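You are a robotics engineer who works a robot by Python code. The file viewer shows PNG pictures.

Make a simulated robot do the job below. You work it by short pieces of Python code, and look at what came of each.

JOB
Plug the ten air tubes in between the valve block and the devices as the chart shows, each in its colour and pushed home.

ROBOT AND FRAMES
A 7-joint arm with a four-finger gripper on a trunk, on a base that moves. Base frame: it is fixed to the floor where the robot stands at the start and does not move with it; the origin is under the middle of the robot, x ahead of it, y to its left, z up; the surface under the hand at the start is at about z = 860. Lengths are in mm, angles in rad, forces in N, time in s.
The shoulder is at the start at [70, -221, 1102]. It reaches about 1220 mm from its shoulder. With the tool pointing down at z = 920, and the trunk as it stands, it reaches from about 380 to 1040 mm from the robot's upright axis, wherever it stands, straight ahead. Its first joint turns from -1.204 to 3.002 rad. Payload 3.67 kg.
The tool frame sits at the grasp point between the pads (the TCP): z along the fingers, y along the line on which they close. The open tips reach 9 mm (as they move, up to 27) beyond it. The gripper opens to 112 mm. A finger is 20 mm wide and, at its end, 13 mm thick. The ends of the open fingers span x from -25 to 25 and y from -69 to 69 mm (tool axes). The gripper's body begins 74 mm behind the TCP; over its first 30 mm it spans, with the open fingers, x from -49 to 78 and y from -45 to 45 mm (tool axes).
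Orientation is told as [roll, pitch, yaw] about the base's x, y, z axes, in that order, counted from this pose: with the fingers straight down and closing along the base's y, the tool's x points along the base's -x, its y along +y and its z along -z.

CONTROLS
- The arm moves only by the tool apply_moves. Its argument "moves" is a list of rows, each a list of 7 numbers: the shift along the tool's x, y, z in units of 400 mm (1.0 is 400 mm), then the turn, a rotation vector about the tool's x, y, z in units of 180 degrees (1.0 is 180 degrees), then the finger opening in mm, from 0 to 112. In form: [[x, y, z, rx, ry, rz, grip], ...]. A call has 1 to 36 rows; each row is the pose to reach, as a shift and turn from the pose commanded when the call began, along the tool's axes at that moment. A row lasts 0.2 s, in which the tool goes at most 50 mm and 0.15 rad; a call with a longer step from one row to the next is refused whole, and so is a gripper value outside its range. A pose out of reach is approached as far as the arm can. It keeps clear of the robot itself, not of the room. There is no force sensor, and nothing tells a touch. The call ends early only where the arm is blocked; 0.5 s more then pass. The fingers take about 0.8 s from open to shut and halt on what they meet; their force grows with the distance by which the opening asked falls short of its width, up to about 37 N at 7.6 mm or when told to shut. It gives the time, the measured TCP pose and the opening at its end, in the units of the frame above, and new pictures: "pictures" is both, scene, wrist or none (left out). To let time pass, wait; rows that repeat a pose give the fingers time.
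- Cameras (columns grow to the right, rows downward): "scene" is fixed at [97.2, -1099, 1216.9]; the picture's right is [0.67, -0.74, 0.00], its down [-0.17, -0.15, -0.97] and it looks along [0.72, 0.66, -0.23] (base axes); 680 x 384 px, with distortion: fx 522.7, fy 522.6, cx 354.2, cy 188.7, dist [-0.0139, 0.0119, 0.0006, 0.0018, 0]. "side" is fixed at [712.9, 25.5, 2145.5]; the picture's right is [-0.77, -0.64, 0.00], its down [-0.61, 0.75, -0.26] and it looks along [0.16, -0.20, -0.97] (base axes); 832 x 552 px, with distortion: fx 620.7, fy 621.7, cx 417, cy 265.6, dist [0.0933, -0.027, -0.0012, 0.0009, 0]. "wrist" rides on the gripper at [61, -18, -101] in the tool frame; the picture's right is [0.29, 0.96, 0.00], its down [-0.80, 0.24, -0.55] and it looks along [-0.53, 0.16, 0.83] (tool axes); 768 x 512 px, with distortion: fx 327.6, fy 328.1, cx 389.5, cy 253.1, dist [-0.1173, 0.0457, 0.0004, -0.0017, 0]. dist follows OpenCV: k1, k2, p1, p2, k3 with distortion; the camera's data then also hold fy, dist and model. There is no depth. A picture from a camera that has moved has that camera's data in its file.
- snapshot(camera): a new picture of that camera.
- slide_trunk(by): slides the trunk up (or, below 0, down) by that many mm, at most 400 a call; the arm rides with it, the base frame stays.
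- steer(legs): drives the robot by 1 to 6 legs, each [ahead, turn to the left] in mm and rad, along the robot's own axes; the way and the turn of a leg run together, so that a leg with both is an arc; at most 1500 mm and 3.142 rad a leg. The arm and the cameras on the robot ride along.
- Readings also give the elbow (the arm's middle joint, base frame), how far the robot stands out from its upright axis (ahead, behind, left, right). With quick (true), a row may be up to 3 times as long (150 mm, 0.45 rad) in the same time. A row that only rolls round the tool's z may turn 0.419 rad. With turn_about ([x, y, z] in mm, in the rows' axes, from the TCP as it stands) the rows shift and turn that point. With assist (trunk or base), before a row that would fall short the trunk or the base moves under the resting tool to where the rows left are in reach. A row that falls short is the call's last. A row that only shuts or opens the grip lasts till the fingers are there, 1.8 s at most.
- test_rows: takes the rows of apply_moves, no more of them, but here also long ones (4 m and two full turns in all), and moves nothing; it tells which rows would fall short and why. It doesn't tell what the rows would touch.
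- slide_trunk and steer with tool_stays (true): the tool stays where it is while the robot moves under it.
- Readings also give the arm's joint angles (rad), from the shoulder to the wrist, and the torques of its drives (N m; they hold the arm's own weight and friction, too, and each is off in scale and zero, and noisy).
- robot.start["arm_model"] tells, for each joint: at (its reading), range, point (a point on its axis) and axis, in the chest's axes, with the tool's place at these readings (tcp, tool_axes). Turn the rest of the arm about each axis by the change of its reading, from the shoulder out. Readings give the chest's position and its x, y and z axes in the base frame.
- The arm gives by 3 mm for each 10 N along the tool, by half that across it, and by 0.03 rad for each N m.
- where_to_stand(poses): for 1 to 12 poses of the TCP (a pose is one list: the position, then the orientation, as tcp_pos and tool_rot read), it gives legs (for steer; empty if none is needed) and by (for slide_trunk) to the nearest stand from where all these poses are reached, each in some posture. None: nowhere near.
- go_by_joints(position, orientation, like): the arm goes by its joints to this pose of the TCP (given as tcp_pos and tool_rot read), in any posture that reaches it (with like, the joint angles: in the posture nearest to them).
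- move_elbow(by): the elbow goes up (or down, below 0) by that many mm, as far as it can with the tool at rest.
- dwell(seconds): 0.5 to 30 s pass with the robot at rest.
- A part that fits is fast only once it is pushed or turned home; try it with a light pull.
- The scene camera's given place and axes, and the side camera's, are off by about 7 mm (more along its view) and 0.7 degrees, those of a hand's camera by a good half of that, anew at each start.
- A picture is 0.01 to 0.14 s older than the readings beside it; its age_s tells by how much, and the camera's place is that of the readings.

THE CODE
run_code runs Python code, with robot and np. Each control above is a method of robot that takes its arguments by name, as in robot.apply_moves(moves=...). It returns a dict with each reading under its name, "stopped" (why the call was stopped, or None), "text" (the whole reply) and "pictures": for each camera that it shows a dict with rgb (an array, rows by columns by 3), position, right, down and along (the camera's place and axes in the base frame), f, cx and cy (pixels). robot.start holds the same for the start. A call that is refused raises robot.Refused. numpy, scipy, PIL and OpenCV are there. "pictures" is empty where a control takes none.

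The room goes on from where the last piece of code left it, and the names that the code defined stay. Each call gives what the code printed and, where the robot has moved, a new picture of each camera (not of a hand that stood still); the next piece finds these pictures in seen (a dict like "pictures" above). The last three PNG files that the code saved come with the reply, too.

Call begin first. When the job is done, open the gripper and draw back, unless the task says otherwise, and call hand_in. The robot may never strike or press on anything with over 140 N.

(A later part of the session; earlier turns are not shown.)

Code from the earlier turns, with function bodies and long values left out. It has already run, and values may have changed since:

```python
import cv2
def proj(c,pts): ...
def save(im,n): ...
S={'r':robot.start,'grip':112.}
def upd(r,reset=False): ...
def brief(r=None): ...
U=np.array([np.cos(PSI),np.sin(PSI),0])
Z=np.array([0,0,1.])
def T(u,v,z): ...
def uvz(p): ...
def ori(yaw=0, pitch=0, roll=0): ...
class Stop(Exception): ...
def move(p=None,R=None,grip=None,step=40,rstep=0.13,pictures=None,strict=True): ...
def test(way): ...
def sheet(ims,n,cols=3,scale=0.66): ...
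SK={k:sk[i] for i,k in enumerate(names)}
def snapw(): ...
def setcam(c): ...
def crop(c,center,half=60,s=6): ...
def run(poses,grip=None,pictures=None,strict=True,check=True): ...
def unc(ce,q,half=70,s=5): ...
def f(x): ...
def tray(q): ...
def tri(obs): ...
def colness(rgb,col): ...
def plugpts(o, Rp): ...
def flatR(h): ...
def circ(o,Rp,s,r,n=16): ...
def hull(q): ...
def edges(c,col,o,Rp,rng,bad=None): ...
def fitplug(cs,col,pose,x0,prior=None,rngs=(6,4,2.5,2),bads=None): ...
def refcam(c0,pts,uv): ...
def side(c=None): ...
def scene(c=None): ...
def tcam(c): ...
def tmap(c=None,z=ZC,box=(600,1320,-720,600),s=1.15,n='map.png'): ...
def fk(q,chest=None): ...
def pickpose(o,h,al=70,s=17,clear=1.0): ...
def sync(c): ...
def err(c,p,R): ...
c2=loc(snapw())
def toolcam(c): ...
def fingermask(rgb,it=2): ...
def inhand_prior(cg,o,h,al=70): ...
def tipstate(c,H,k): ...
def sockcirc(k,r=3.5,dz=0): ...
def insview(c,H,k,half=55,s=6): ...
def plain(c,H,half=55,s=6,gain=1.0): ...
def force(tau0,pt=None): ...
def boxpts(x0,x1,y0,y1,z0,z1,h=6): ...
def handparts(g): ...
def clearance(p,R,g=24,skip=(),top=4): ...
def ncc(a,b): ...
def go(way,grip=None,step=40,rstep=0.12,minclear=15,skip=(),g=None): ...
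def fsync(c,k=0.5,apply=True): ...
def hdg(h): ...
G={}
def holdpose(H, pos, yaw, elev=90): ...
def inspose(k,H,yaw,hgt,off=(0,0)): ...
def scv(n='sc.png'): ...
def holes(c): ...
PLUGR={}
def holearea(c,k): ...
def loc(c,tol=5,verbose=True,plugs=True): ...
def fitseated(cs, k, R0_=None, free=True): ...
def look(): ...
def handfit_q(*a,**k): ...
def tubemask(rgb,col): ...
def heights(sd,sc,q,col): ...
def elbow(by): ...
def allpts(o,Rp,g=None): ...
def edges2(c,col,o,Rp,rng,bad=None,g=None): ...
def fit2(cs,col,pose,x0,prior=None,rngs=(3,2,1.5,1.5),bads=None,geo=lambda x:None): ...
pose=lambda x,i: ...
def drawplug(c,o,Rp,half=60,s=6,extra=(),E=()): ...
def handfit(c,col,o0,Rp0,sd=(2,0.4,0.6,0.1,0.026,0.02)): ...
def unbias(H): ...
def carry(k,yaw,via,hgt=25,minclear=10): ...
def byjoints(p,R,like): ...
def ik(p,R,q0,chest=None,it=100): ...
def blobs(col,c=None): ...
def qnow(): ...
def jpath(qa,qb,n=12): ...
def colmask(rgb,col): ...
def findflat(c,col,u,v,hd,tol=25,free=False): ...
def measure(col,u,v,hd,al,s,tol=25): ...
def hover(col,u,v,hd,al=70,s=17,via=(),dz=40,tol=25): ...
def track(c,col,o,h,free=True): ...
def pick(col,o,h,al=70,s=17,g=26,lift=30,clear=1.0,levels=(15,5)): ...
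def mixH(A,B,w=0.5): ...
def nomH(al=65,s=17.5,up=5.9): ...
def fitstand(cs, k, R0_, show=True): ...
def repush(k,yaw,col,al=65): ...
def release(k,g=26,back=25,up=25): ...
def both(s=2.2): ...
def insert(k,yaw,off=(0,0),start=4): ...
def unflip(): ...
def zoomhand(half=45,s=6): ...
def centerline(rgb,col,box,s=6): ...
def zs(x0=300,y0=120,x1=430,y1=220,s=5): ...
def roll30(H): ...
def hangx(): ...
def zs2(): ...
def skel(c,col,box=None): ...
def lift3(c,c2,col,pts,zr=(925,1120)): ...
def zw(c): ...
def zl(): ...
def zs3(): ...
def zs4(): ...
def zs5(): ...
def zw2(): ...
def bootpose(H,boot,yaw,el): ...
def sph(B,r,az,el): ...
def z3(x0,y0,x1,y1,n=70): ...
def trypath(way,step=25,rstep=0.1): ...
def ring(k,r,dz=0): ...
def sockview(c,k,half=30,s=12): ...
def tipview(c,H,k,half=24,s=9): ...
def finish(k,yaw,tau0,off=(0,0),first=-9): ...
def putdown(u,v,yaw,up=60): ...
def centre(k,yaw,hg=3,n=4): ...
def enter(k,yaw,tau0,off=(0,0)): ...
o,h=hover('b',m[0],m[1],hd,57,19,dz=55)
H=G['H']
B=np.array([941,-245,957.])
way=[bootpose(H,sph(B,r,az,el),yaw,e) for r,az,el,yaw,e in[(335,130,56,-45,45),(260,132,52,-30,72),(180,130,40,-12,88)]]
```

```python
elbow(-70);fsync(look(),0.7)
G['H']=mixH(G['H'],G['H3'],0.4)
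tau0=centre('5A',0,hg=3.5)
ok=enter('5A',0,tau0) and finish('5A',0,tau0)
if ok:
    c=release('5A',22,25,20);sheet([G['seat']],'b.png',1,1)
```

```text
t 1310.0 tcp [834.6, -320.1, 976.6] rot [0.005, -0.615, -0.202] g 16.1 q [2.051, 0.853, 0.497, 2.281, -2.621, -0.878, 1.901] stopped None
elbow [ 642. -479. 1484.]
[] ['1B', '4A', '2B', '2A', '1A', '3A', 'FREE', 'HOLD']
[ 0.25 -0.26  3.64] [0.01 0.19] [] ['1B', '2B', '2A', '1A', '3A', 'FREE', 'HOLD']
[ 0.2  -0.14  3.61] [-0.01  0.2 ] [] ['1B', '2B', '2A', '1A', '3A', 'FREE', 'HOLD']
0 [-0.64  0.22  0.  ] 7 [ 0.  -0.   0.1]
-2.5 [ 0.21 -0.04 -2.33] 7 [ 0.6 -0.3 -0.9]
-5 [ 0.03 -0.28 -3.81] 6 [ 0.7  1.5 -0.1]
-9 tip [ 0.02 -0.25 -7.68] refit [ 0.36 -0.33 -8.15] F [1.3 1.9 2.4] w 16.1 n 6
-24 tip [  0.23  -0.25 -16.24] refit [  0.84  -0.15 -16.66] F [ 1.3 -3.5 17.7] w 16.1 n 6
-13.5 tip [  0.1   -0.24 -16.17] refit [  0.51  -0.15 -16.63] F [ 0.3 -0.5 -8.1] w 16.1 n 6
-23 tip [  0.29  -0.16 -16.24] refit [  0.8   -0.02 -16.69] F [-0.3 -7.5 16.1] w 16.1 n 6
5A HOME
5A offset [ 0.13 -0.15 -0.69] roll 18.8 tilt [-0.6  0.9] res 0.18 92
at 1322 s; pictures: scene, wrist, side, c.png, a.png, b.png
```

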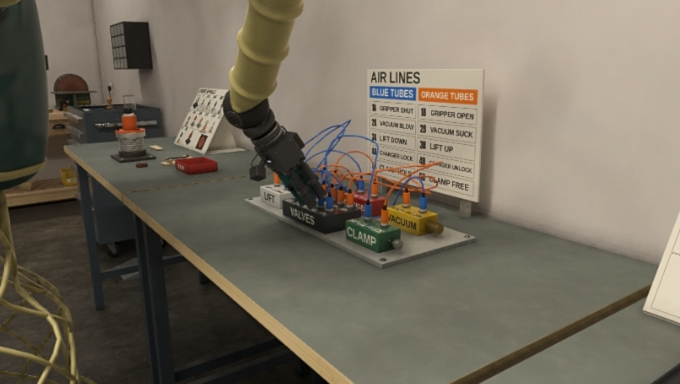

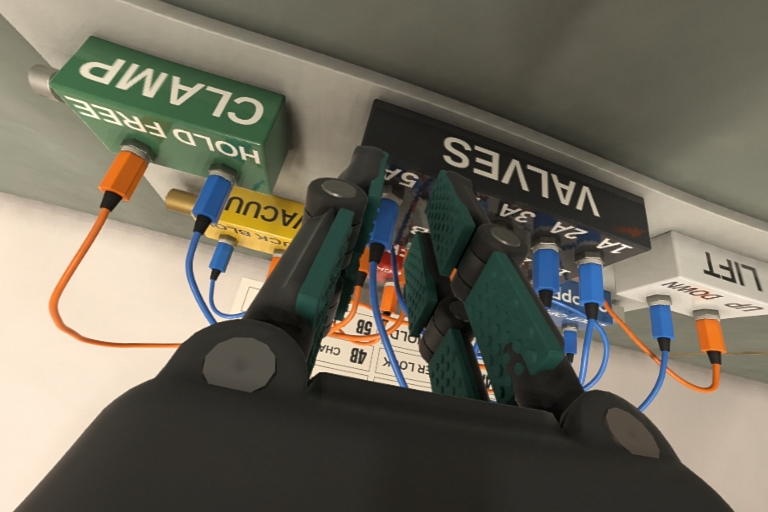

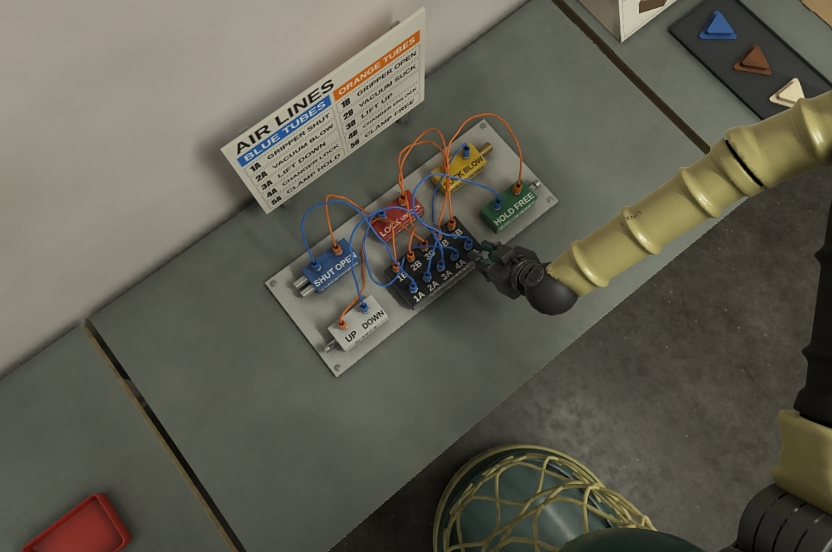

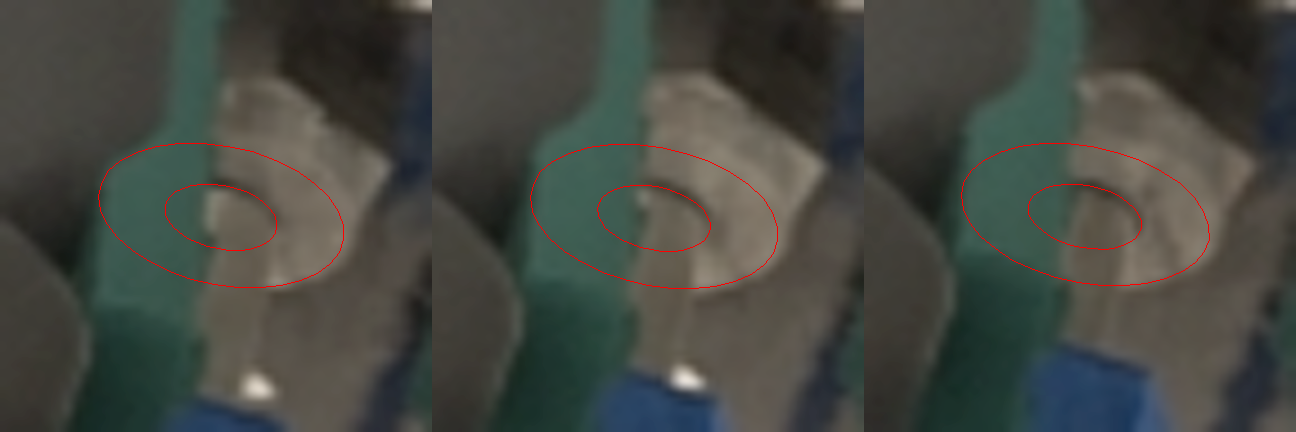

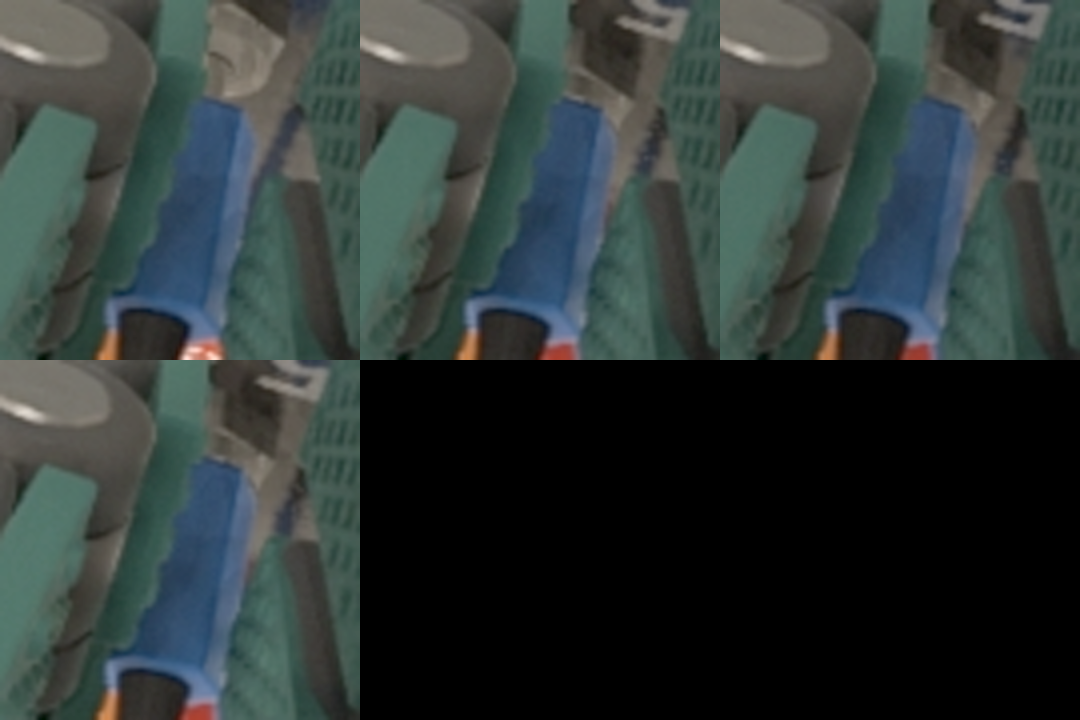

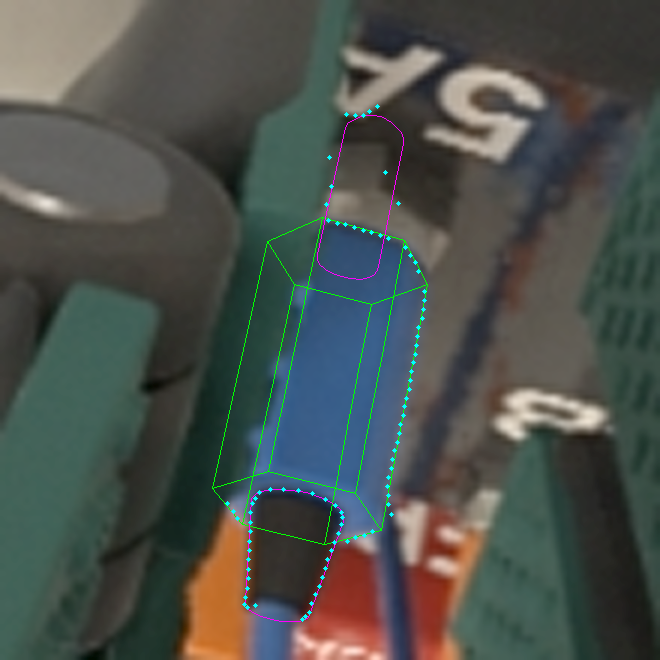

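```python
move(S['p']+G['x']*45+15*Z,step=15)
V=[]
def view(way,g=100,minclear=12):
    t=trypath(way);print(t)
    if 'every' not in t: raise Stop()
    go(way,grip=g,step=25,rstep=0.08,minclear=minclear);c=look();fsync(c,0.7);V.append(c);print(uvz(c['position']).round(),c['used'],np.round(qnow(),2));return c
go([(T(800,-200,1000),ori(15,-35))],grip=100)
c=view([(T(830,-270,960),ori(15,-50)),(T(850,-270,942),ori(15,-52))])
c2=view([(T(840,-150,945),ori(20,-52)),(T(845,-95,942),ori(20,-52))])
sheet([c['rgb'],c2['rgb']],'a.png',2,1)
```

```text
Traceback (most recent call last):
  File "code230", line 7, in <module>
    go([(T(800,-200,1000),ori(15,-35))],grip=100)
         ~^^^^^^^^^^^^^^^
  File "code4", line 4, in T
    def T(u,v,z): return u*U+v*V+z*Z
                         ~~~^~~~
ValueError: operands could not be broadcast together with shapes (3,) (0,)
at 1323 s; pictures: scene, wrist, side
```

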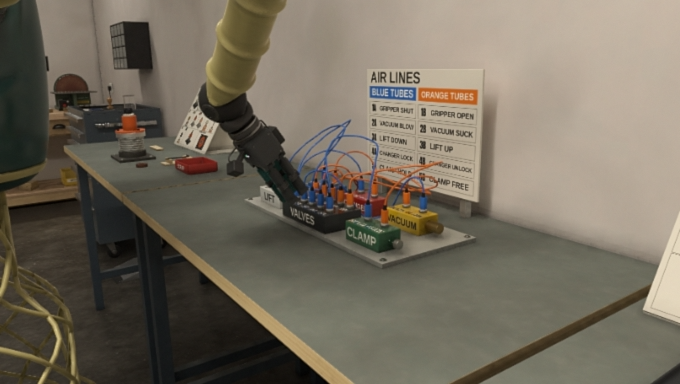

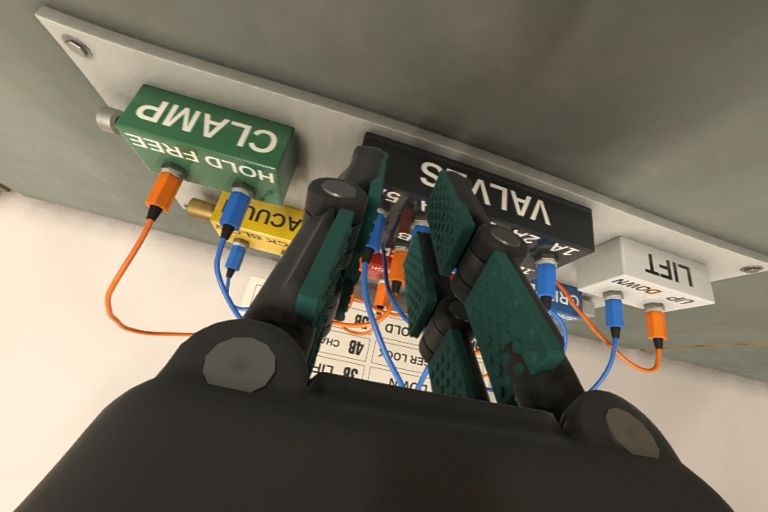

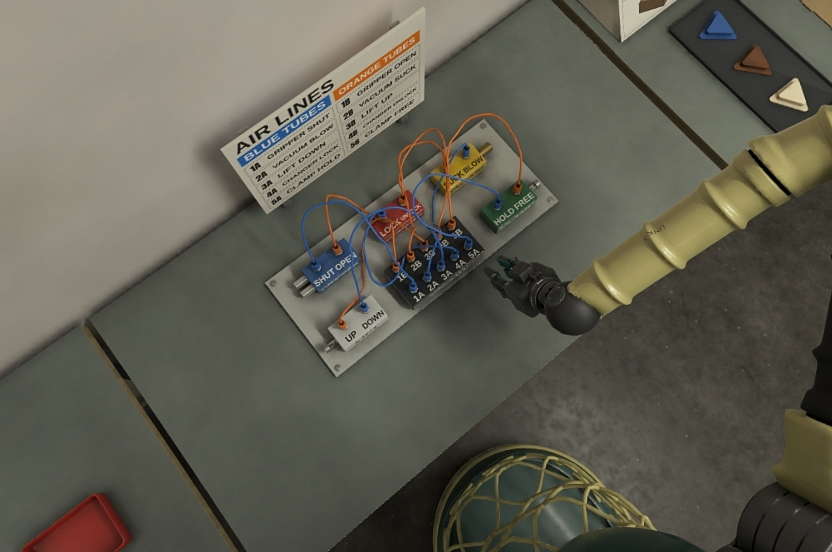

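```python
V=np.cross(Z,U);print(uvz(SK['1B']),V)
VIEWS=[]
def view(way,g=100,minclear=12):
    t=trypath(way);print(t)
    if 'every' not in t: raise Stop()
    go(way,grip=g,step=25,rstep=0.08,minclear=minclear);c=look();fsync(c,0.7);VIEWS.append(c);print(uvz(c['position']).round(),c['used'],np.round(qnow(),2));return c
go([(T(800,-200,1000),ori(15,-35))],grip=100)
c=view([(T(830,-270,960),ori(15,-50)),(T(850,-270,942),ori(15,-52))])
c2=view([(T(835,-150,948),ori(20,-52)),(T(838,-95,945),ori(20,-52))])
sheet([c['rgb'],c2['rgb']],'a.png',2,1)
```

```text
[ 9.69427442e+02 -8.62461727e-01  9.19121316e+02] [ 0.20356716  0.97906098 -0.        ]
every row is in reach
[ 744. -319.  960.] ['5B', 'FREE', 'HOLD'] [ 1.7   1.52  0.9   2.29 -2.88 -0.56  1.24]
every row is in reach
[ 735. -155.  961.] ['4B', '3B', '4A', '2B', '2A', '1A', '3A', 'HOLD'] [ 0.52  1.19  2.13  2.41 -2.86 -0.95  1.04]
at 1336 s; pictures: scene, wrist, side, a.png
```

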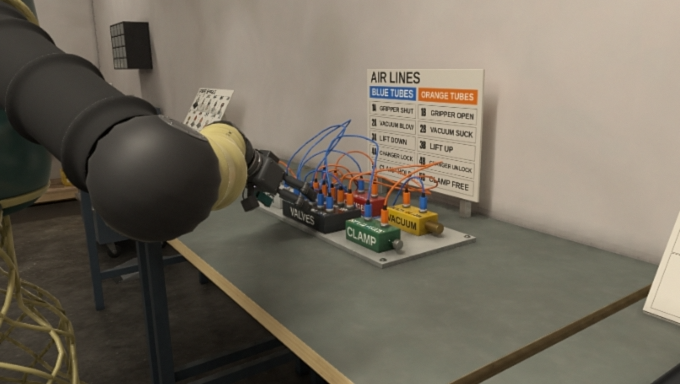

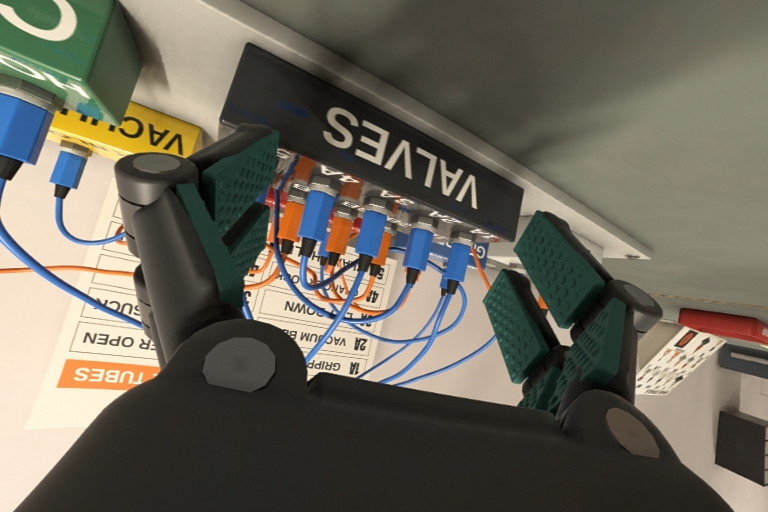

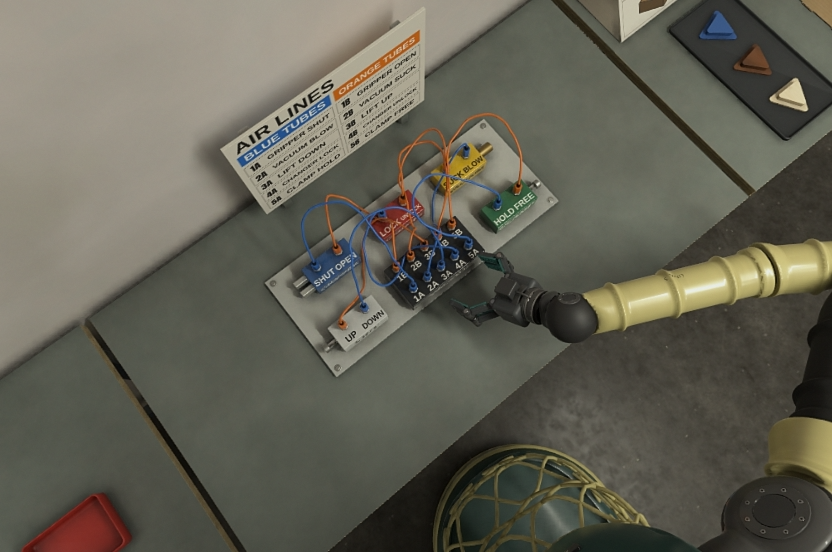

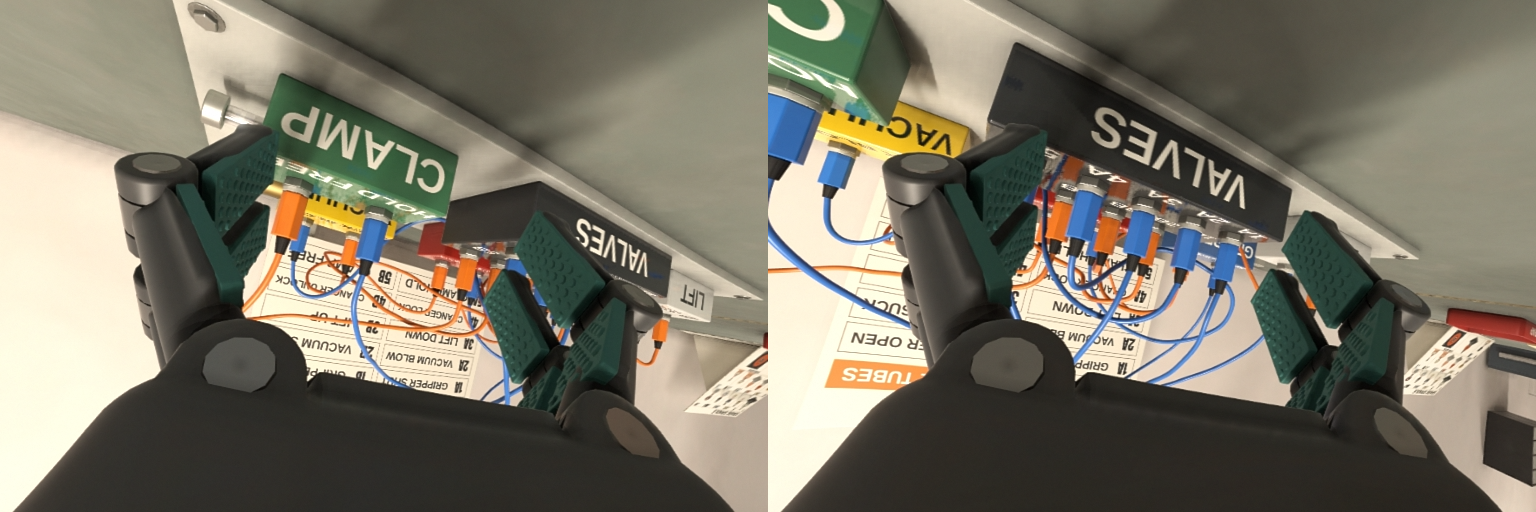

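```python
print('elbow',uvz(S['r']['elbow']).round())
go([(T(800,-110,1020),ori(20,-25))],grip=100,step=20,rstep=0.06);brief();print('elbow',uvz(S['r']['elbow']).round())
def upright(c,k,s=9,w=18,lo=-16,hi=40):
    P=SK[k];d=P-c['position'];d[2]=0;d/=np.linalg.norm(d);rt=np.cross(d,Z)
    X,Y=np.meshgrid(np.arange(-w,w,1/s),np.arange(hi,lo,-1/s))
    pts=P-7*d+X[...,None]*rt+Y[...,None]*Z;q=proj(c,pts.reshape(-1,3)).reshape(*X.shape,2).astype('f4')
    im=cv2.remap(c['rgb'],q[...,0],q[...,1],cv2.INTER_CUBIC);im=(255*(im/255.)**0.75).astype('u1')
    for z in(0,26):
        y=int((hi-z)*s);im[y,:25]=(255,0,0);im[y,-25:]=(255,0,0)
    cv2.putText(im,k,(5,22),0,0.8,(255,255,255),2);return im
sheet([upright(VIEWS[0],k) for k in('FREE','HOLD','5B','SUCK','UNLOCK')]+[upright(VIEWS[1],k) for k in('4A','3A','2A','1A','BLOW')],'a.png',5,1)
```

```text
elbow [ 444. -574. 1120.]
t 1338.9 tcp [759.9, -269.0, 1019.8] rot [-0.002, -0.432, 0.145] g 100.6 q [0.873, 1.176, 2.128, 2.447, -2.133, -1.408, 0.846] stopped None
elbow [ 502. -570. 1169.]
at 1339 s; pictures: scene, wrist, side, a.png
```

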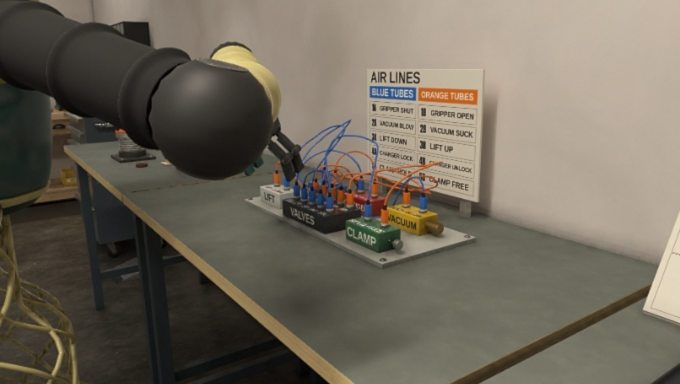

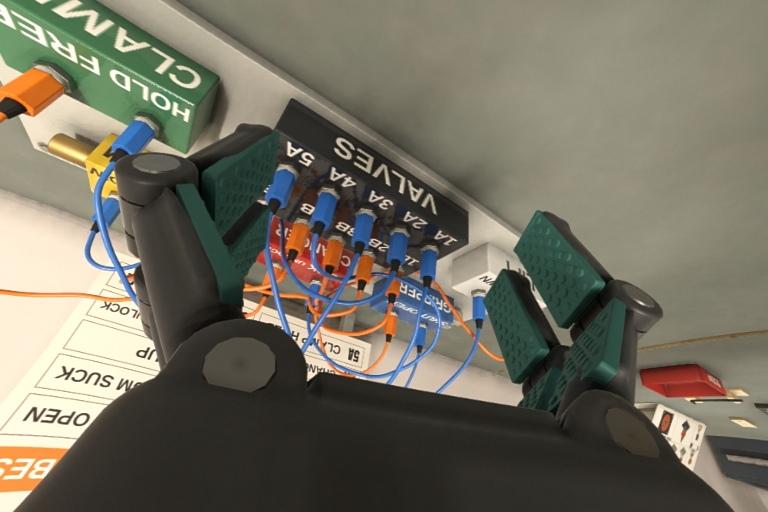

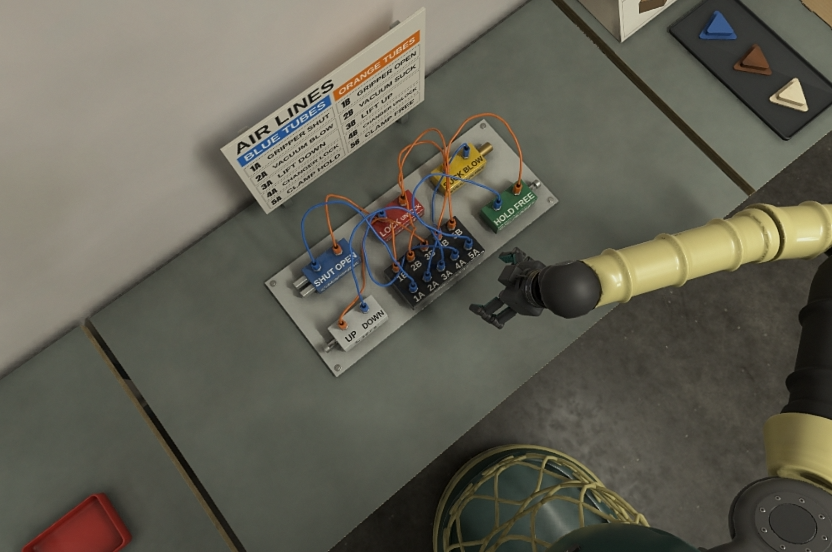

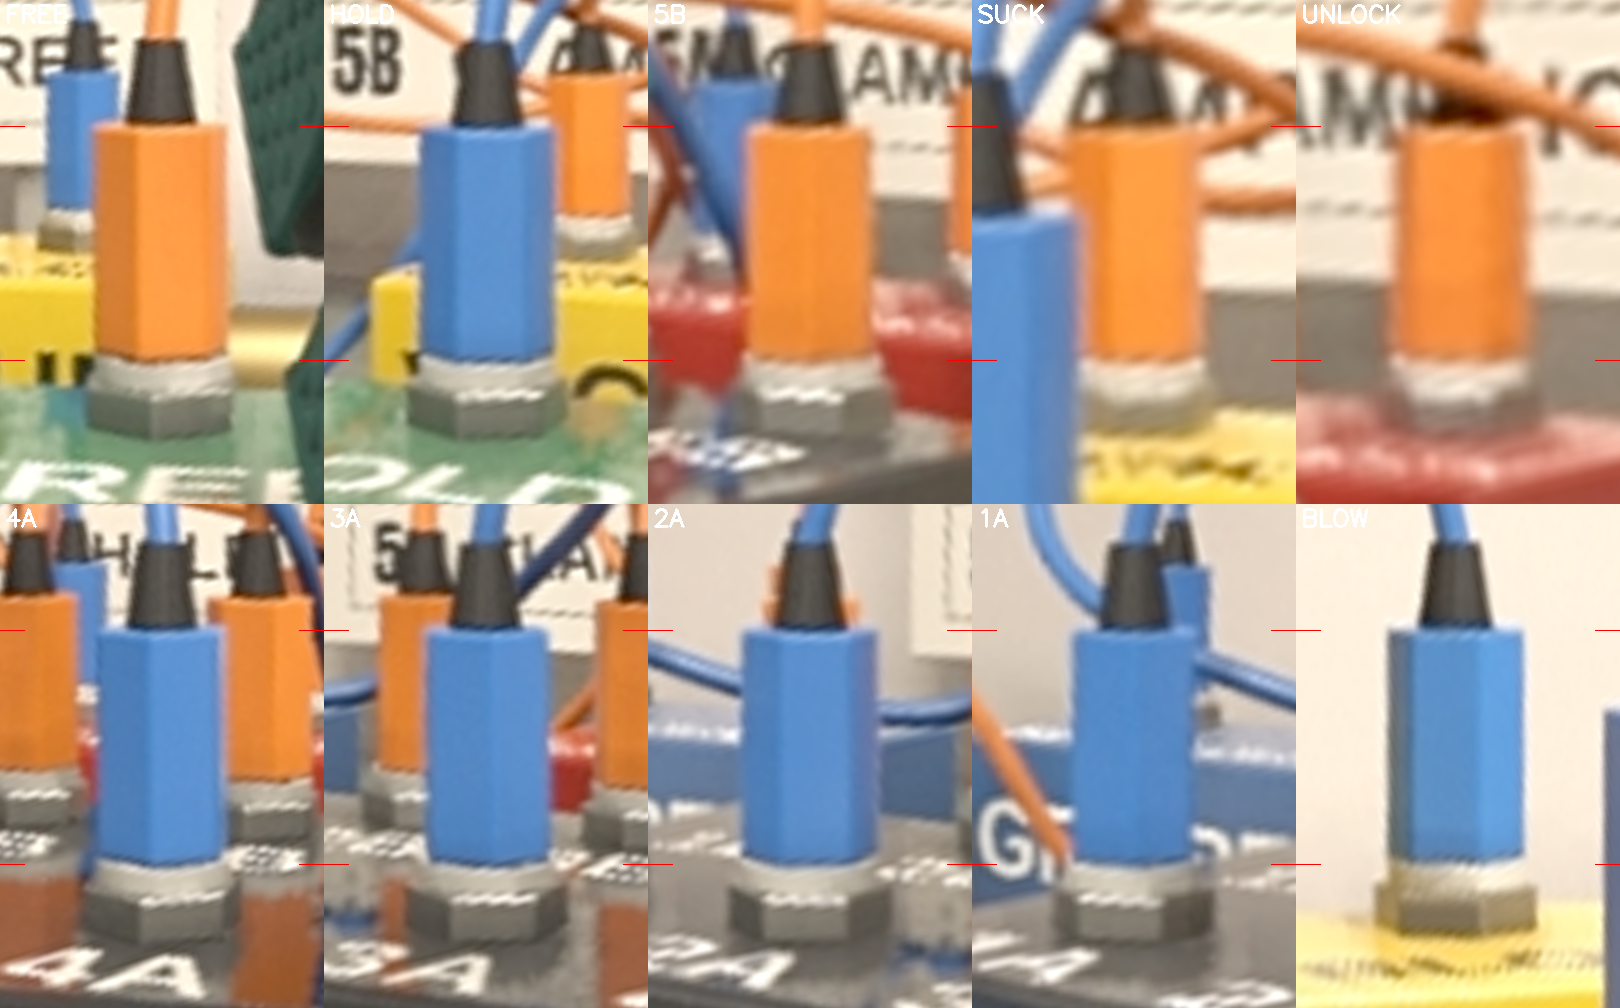

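```python
elbow(250);fsync(look(),1)
c=view([(T(830,-120,975),ori(5,-33)),(T(845,-120,955),ori(5,-35))]);print('elbow',uvz(S['r']['elbow']).round())
c=view([(T(845,-20,955),ori(5,-35))]);print('elbow',uvz(S['r']['elbow']).round())
c=view([(T(860,110,955),ori(0,-35))]);print('elbow',uvz(S['r']['elbow']).round())
sheet([v['rgb'] for v in VIEWS[2:]],'b.png',3,0.8)
```

```text
t 1343.3 tcp [760.2, -270.3, 1019.7] rot [0.0, -0.432, 0.143] g 100.6 q [1.906, 1.101, 0.808, 2.412, -2.265, -0.946, 1.187] stopped None
elbow [ 566. -554. 1425.]
every row is in reach
[ 738. -149. 1004.] ['4B', '3B', '4A', '2B', '2A', '3A', '5B', 'FREE', '5A'] [ 1.67  1.04  0.87  2.32 -2.68 -1.02  1.64]
elbow [ 596. -537. 1367.]
every row is in reach
[ 736.  -49. 1005.] ['1B', '2A', '1A', '3A'] [ 1.63  0.82  0.95  2.33 -2.63 -1.18  1.78]
elbow [ 690. -462. 1356.]
every row is in reach
[ 751.   90. 1004.] ['UP', '2A', 'DOWN', '3A'] [ 1.56  0.51  1.07  2.2  -2.5  -1.36  1.95]
elbow [ 778. -329. 1331.]
at 1348 s; pictures: scene, wrist, side, b.png
```

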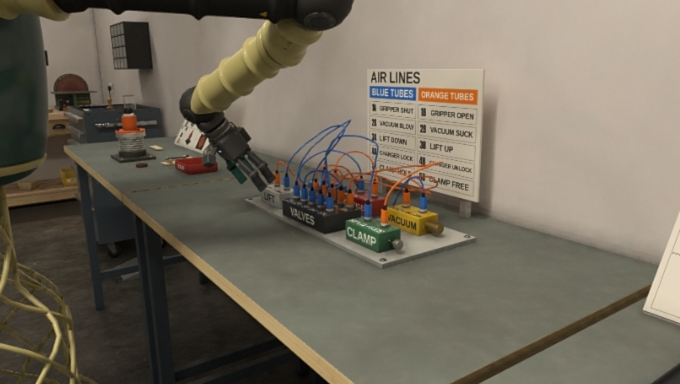

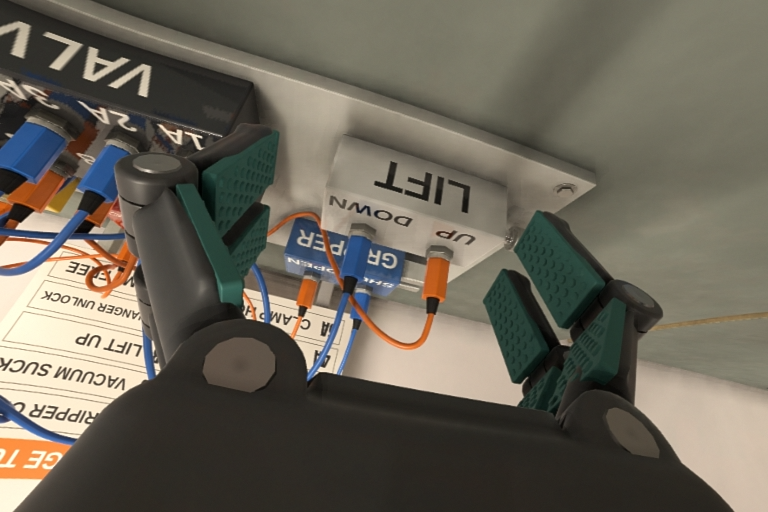

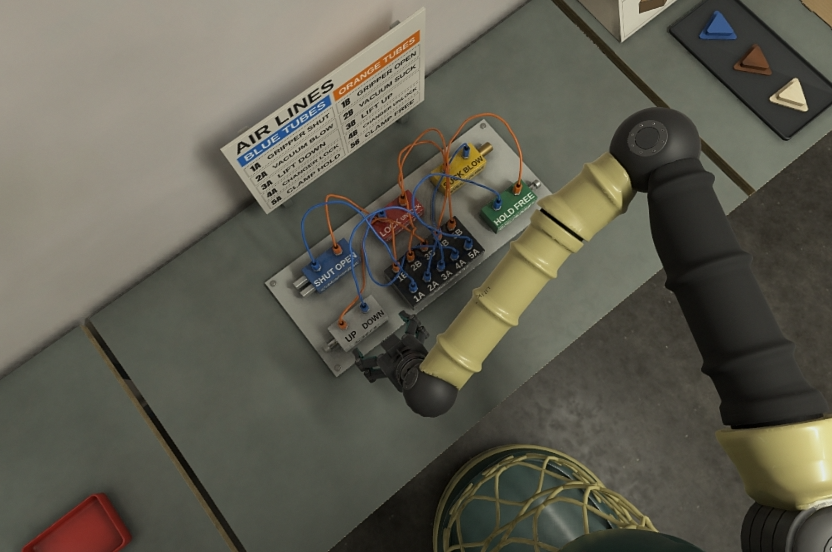

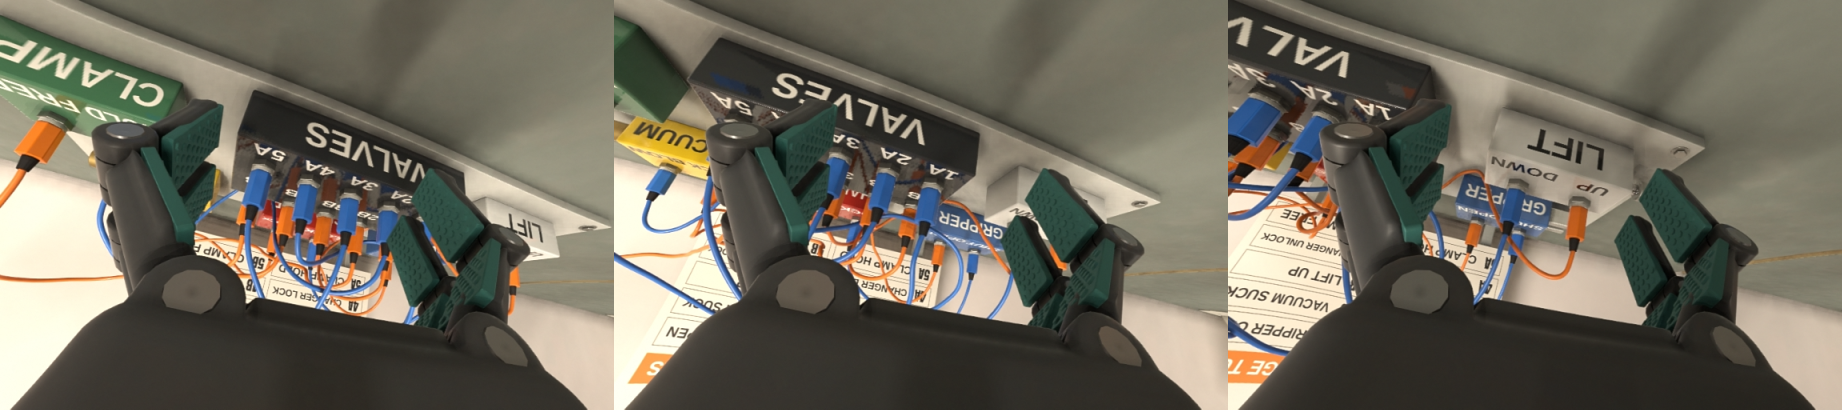

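```python
c=view([(T(820,220,1020),ori(-20,-25)),(T(900,300,1020),ori(-65,-25)),(T(1015,265,985),ori(-90,-38)),(T(1015,232,958),ori(-90,-42))]);print('elbow',uvz(S['r']['elbow']).round())
sel=[(2,'5A'),(1,'4B'),(1,'3B'),(1,'2B'),(3,'1B'),(4,'UP'),(4,'DOWN'),(5,'SHUT'),(5,'OPEN'),(5,'LOCK')]
sheet([upright(VIEWS[i],k) for i,k in sel],'a.png',5,1)
```

```text
every row is in reach
[994. 345. 992.] ['OPEN', 'UP', 'SHUT', 'DOWN'] [ 1.54 -0.12  1.03  1.11 -1.6  -1.77  2.8 ]
elbow [ 819.   -7. 1337.]
at 1353 s; pictures: scene, wrist, side, a.png
```

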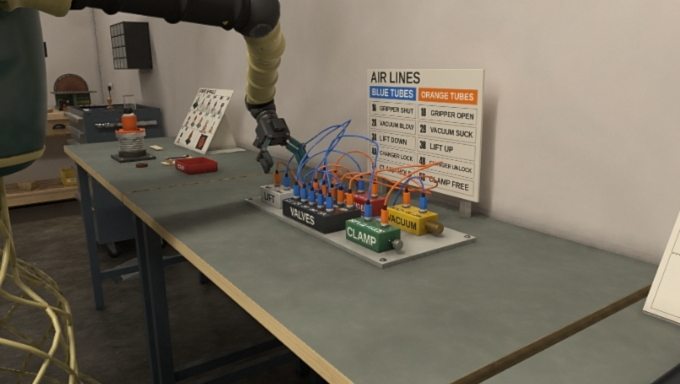

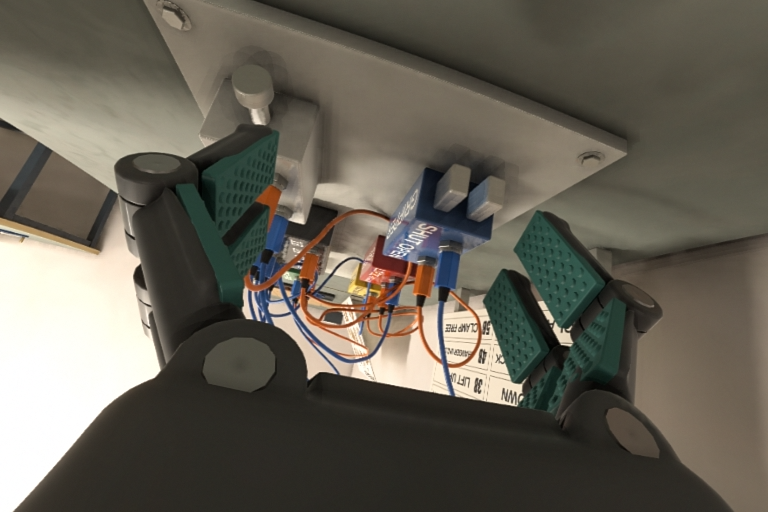

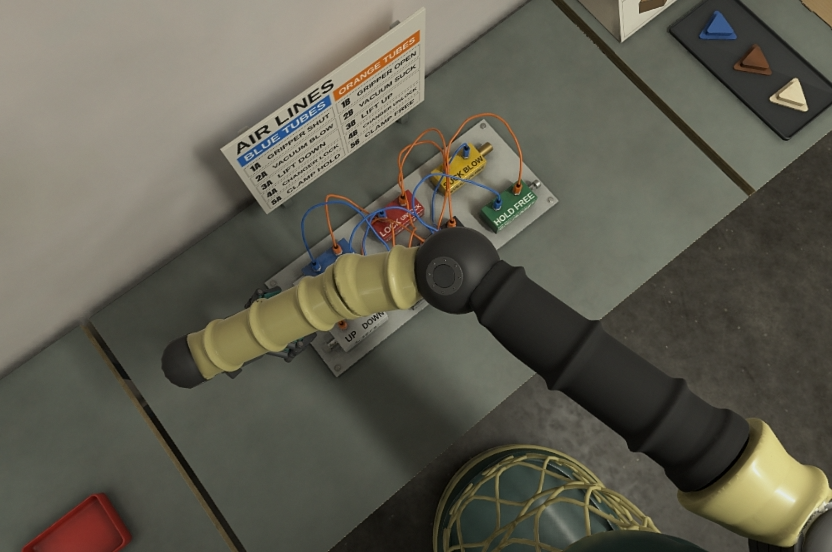

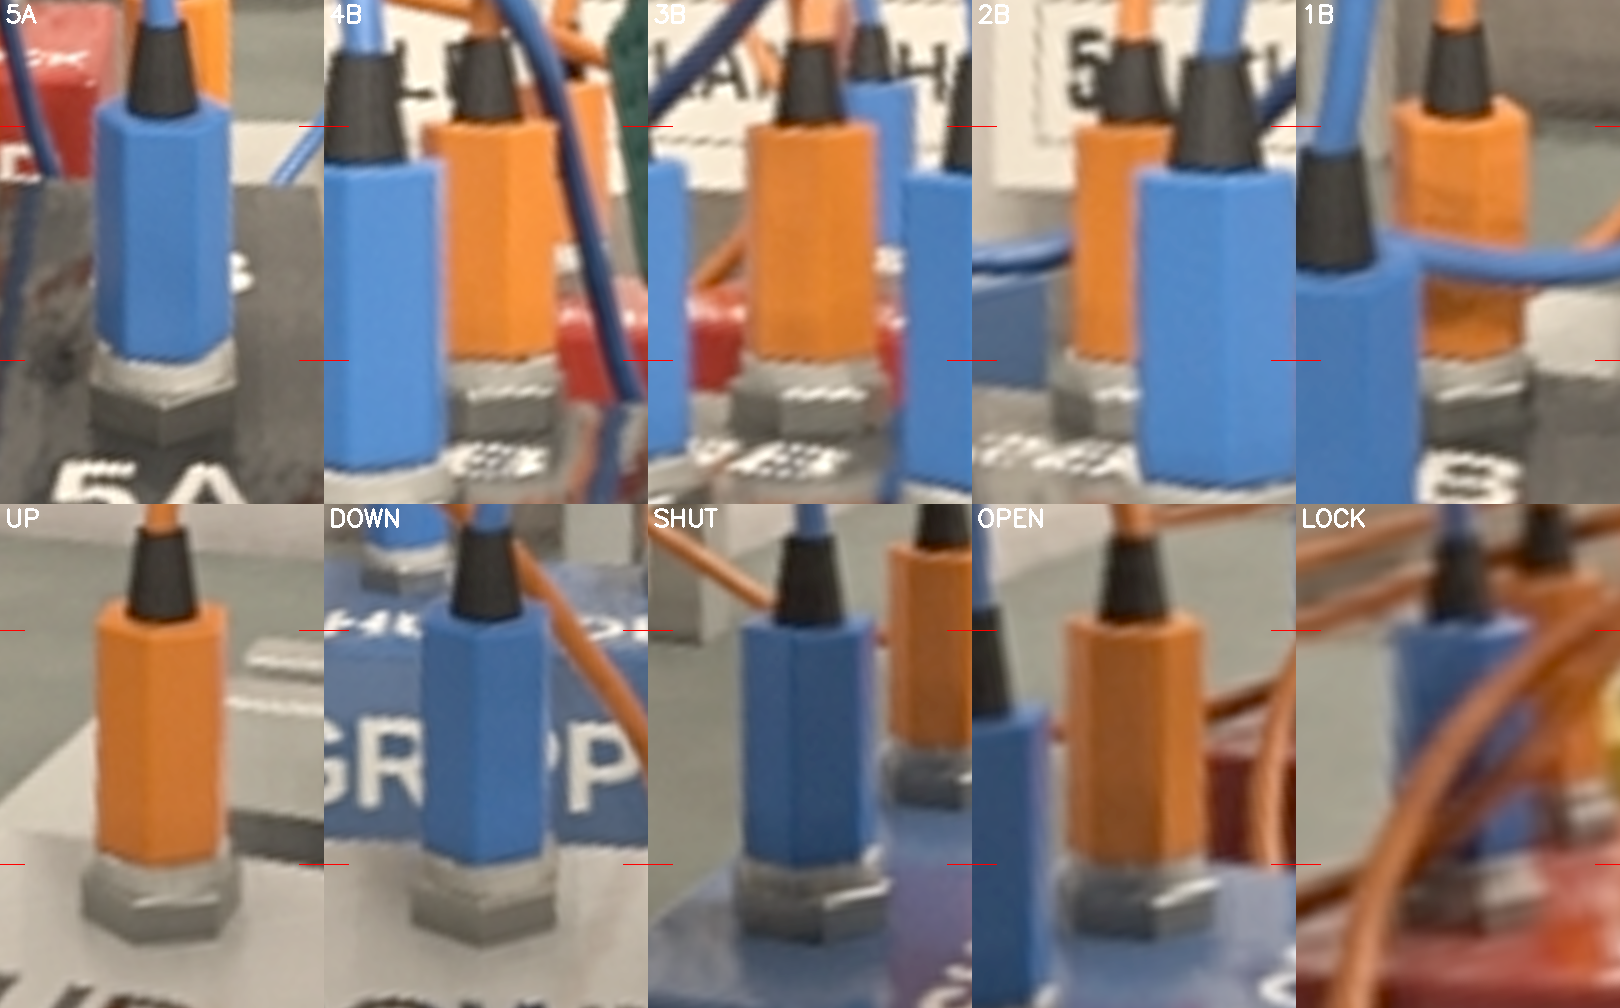

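```python
go([(T(1015,290,1010),ori(-90,-32)),(T(880,320,1080),ori(-60,-15)),(T(760,220,1120),ori(-30,-10))],grip=100,step=25,rstep=0.08);brief();print('elbow',uvz(S['r']['elbow']).round())
sheet([upright(VIEWS[i],'LOCK') for i in (0,1,2,3,4)]+[upright(VIEWS[i],'UNLOCK') for i in (1,2,5)]+[upright(VIEWS[i],'SUCK') for i in (3,5)],'a.png',5,1)
for k,idx in(('LOCK',(0,1,5)),('UNLOCK',(0,1)),('SUCK',(0,3)),('FREE',(0,2)),('HOLD',(0,1)),('4B',(1,2)),('1B',(3,5))):
    try: fitstand([VIEWS[i] for i in idx],k,PLUGR[k][1])
    except Exception as e: print(k,'exc',repr(e))
```

```text
t 1357.5 tcp [787.4, 59.4, 1119.8] rot [0.009, -0.173, -0.732] g 100.6 q [1.759, 0.305, 1.33, 2.159, -1.651, -1.44, 2.384] stopped None
elbow [ 811. -224. 1455.]
LOCK offset [-0.13 -0.19 -0.08] roll 0.9 tilt [ 0.  -0.3] res 0.36 169
UNLOCK offset [ 0.18 -0.24 -0.23] roll 30.7 tilt [-1.   2.2] res 0.33 122
SUCK offset [ 0.06 -0.39 -0.35] roll 2.8 tilt [-0.   0.7] res 0.24 90
FREE offset [-0.01 -0.12 -0.25] roll 37.2 tilt [-0.4  0.5] res 0.22 255
HOLD offset [-0.29 -0.11 -0.2 ] roll 45.1 tilt [0.5 1.2] res 0.24 241
4B offset [ 0.1  -0.03 -0.1 ] roll 26.4 tilt [-0.   0.9] res 0.28 166
1B offset [-0.09  0.21 -0.11] roll 20.5 tilt [0.4 0.6] res 0.38 161
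at 1357 s; pictures: scene, wrist, side, a.png
```

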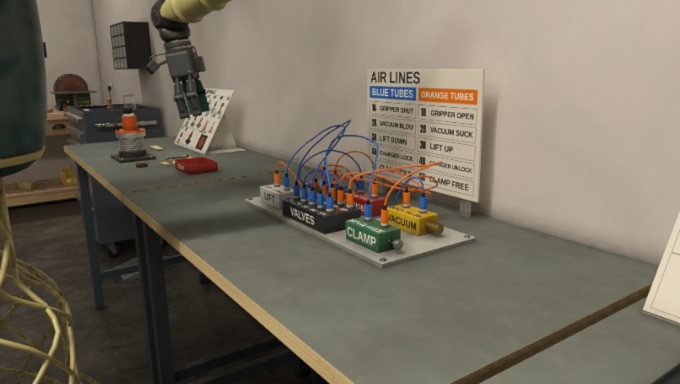

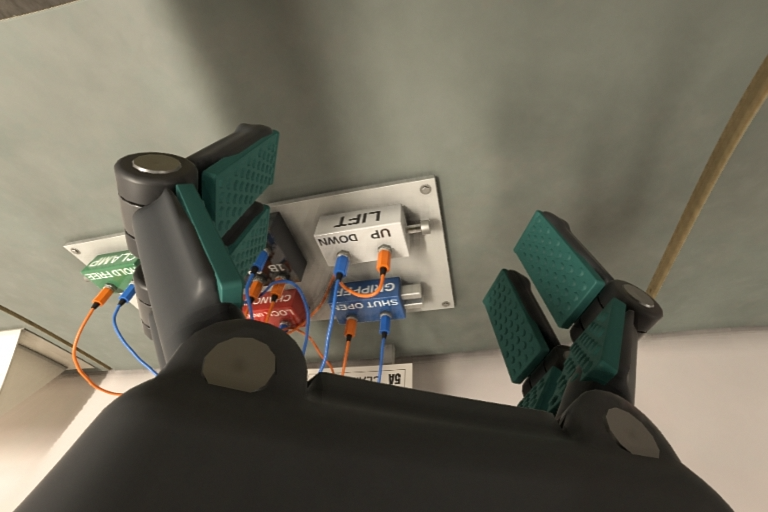

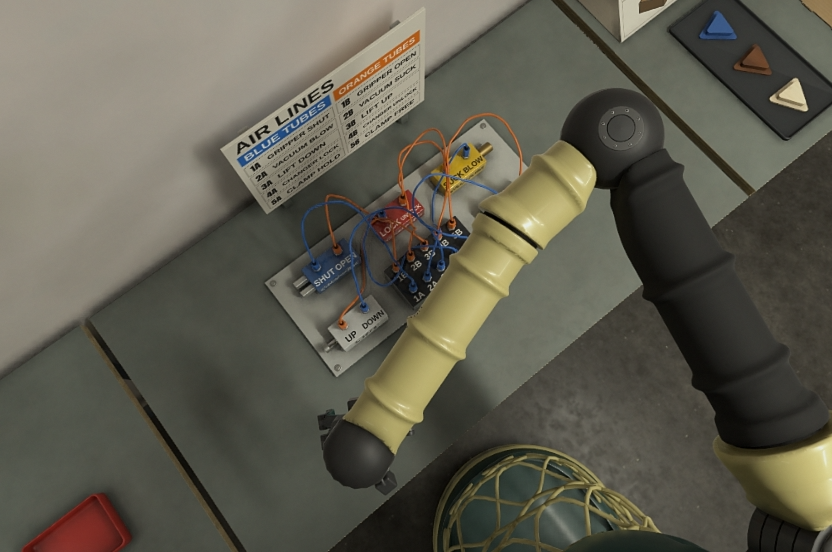

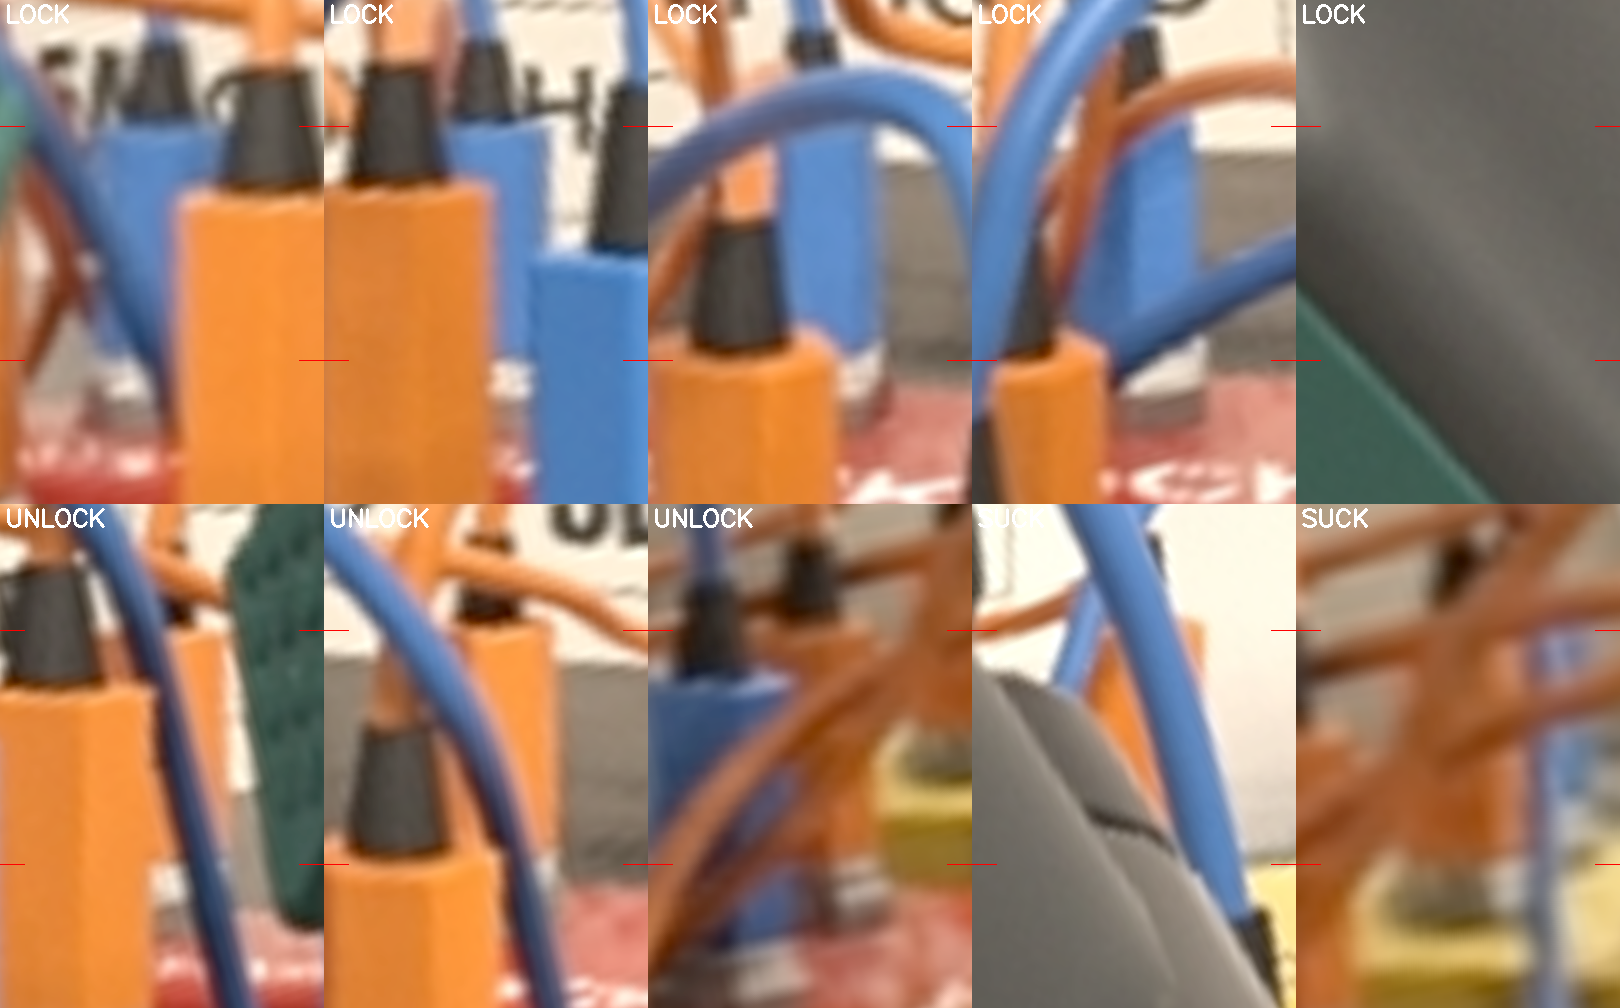

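```python
way=[(T(720,100,1170),ori(-15,0)),(T(700,-250,1200),ori(0,5))]
print(trypath(way));go(way,grip=100,step=30,rstep=0.08);brief()
a=scene()['rgb'];r=robot.dwell(seconds=8);upd(r);b=scene()['rgb']
d=np.abs(cv2.GaussianBlur(a,(5,5),0).astype(int)-cv2.GaussianBlur(b,(5,5),0)).max(2);print('changed px while waiting',(d[80:280,230:500]>30).sum())
st=robot.start['pictures']
save(np.vstack([np.hstack([st['scene']['rgb'],b]),np.hstack([cv2.resize(st['side']['rgb'],(680,451)),cv2.resize(side()['rgb'],(680,451))])]),'b.png')
save(both(),'x.png')
```

```text
every row is in reach
t 1361.5 tcp [636.2, -386.7, 1198.6] rot [0.002, 0.086, -0.203] g 100.6 q [1.939, 1.452, 1.323, 2.386, -1.386, -1.669, 0.944] stopped None
changed px while waiting 0
at 1370 s; pictures: scene, wrist, side, b.png, x.png
```

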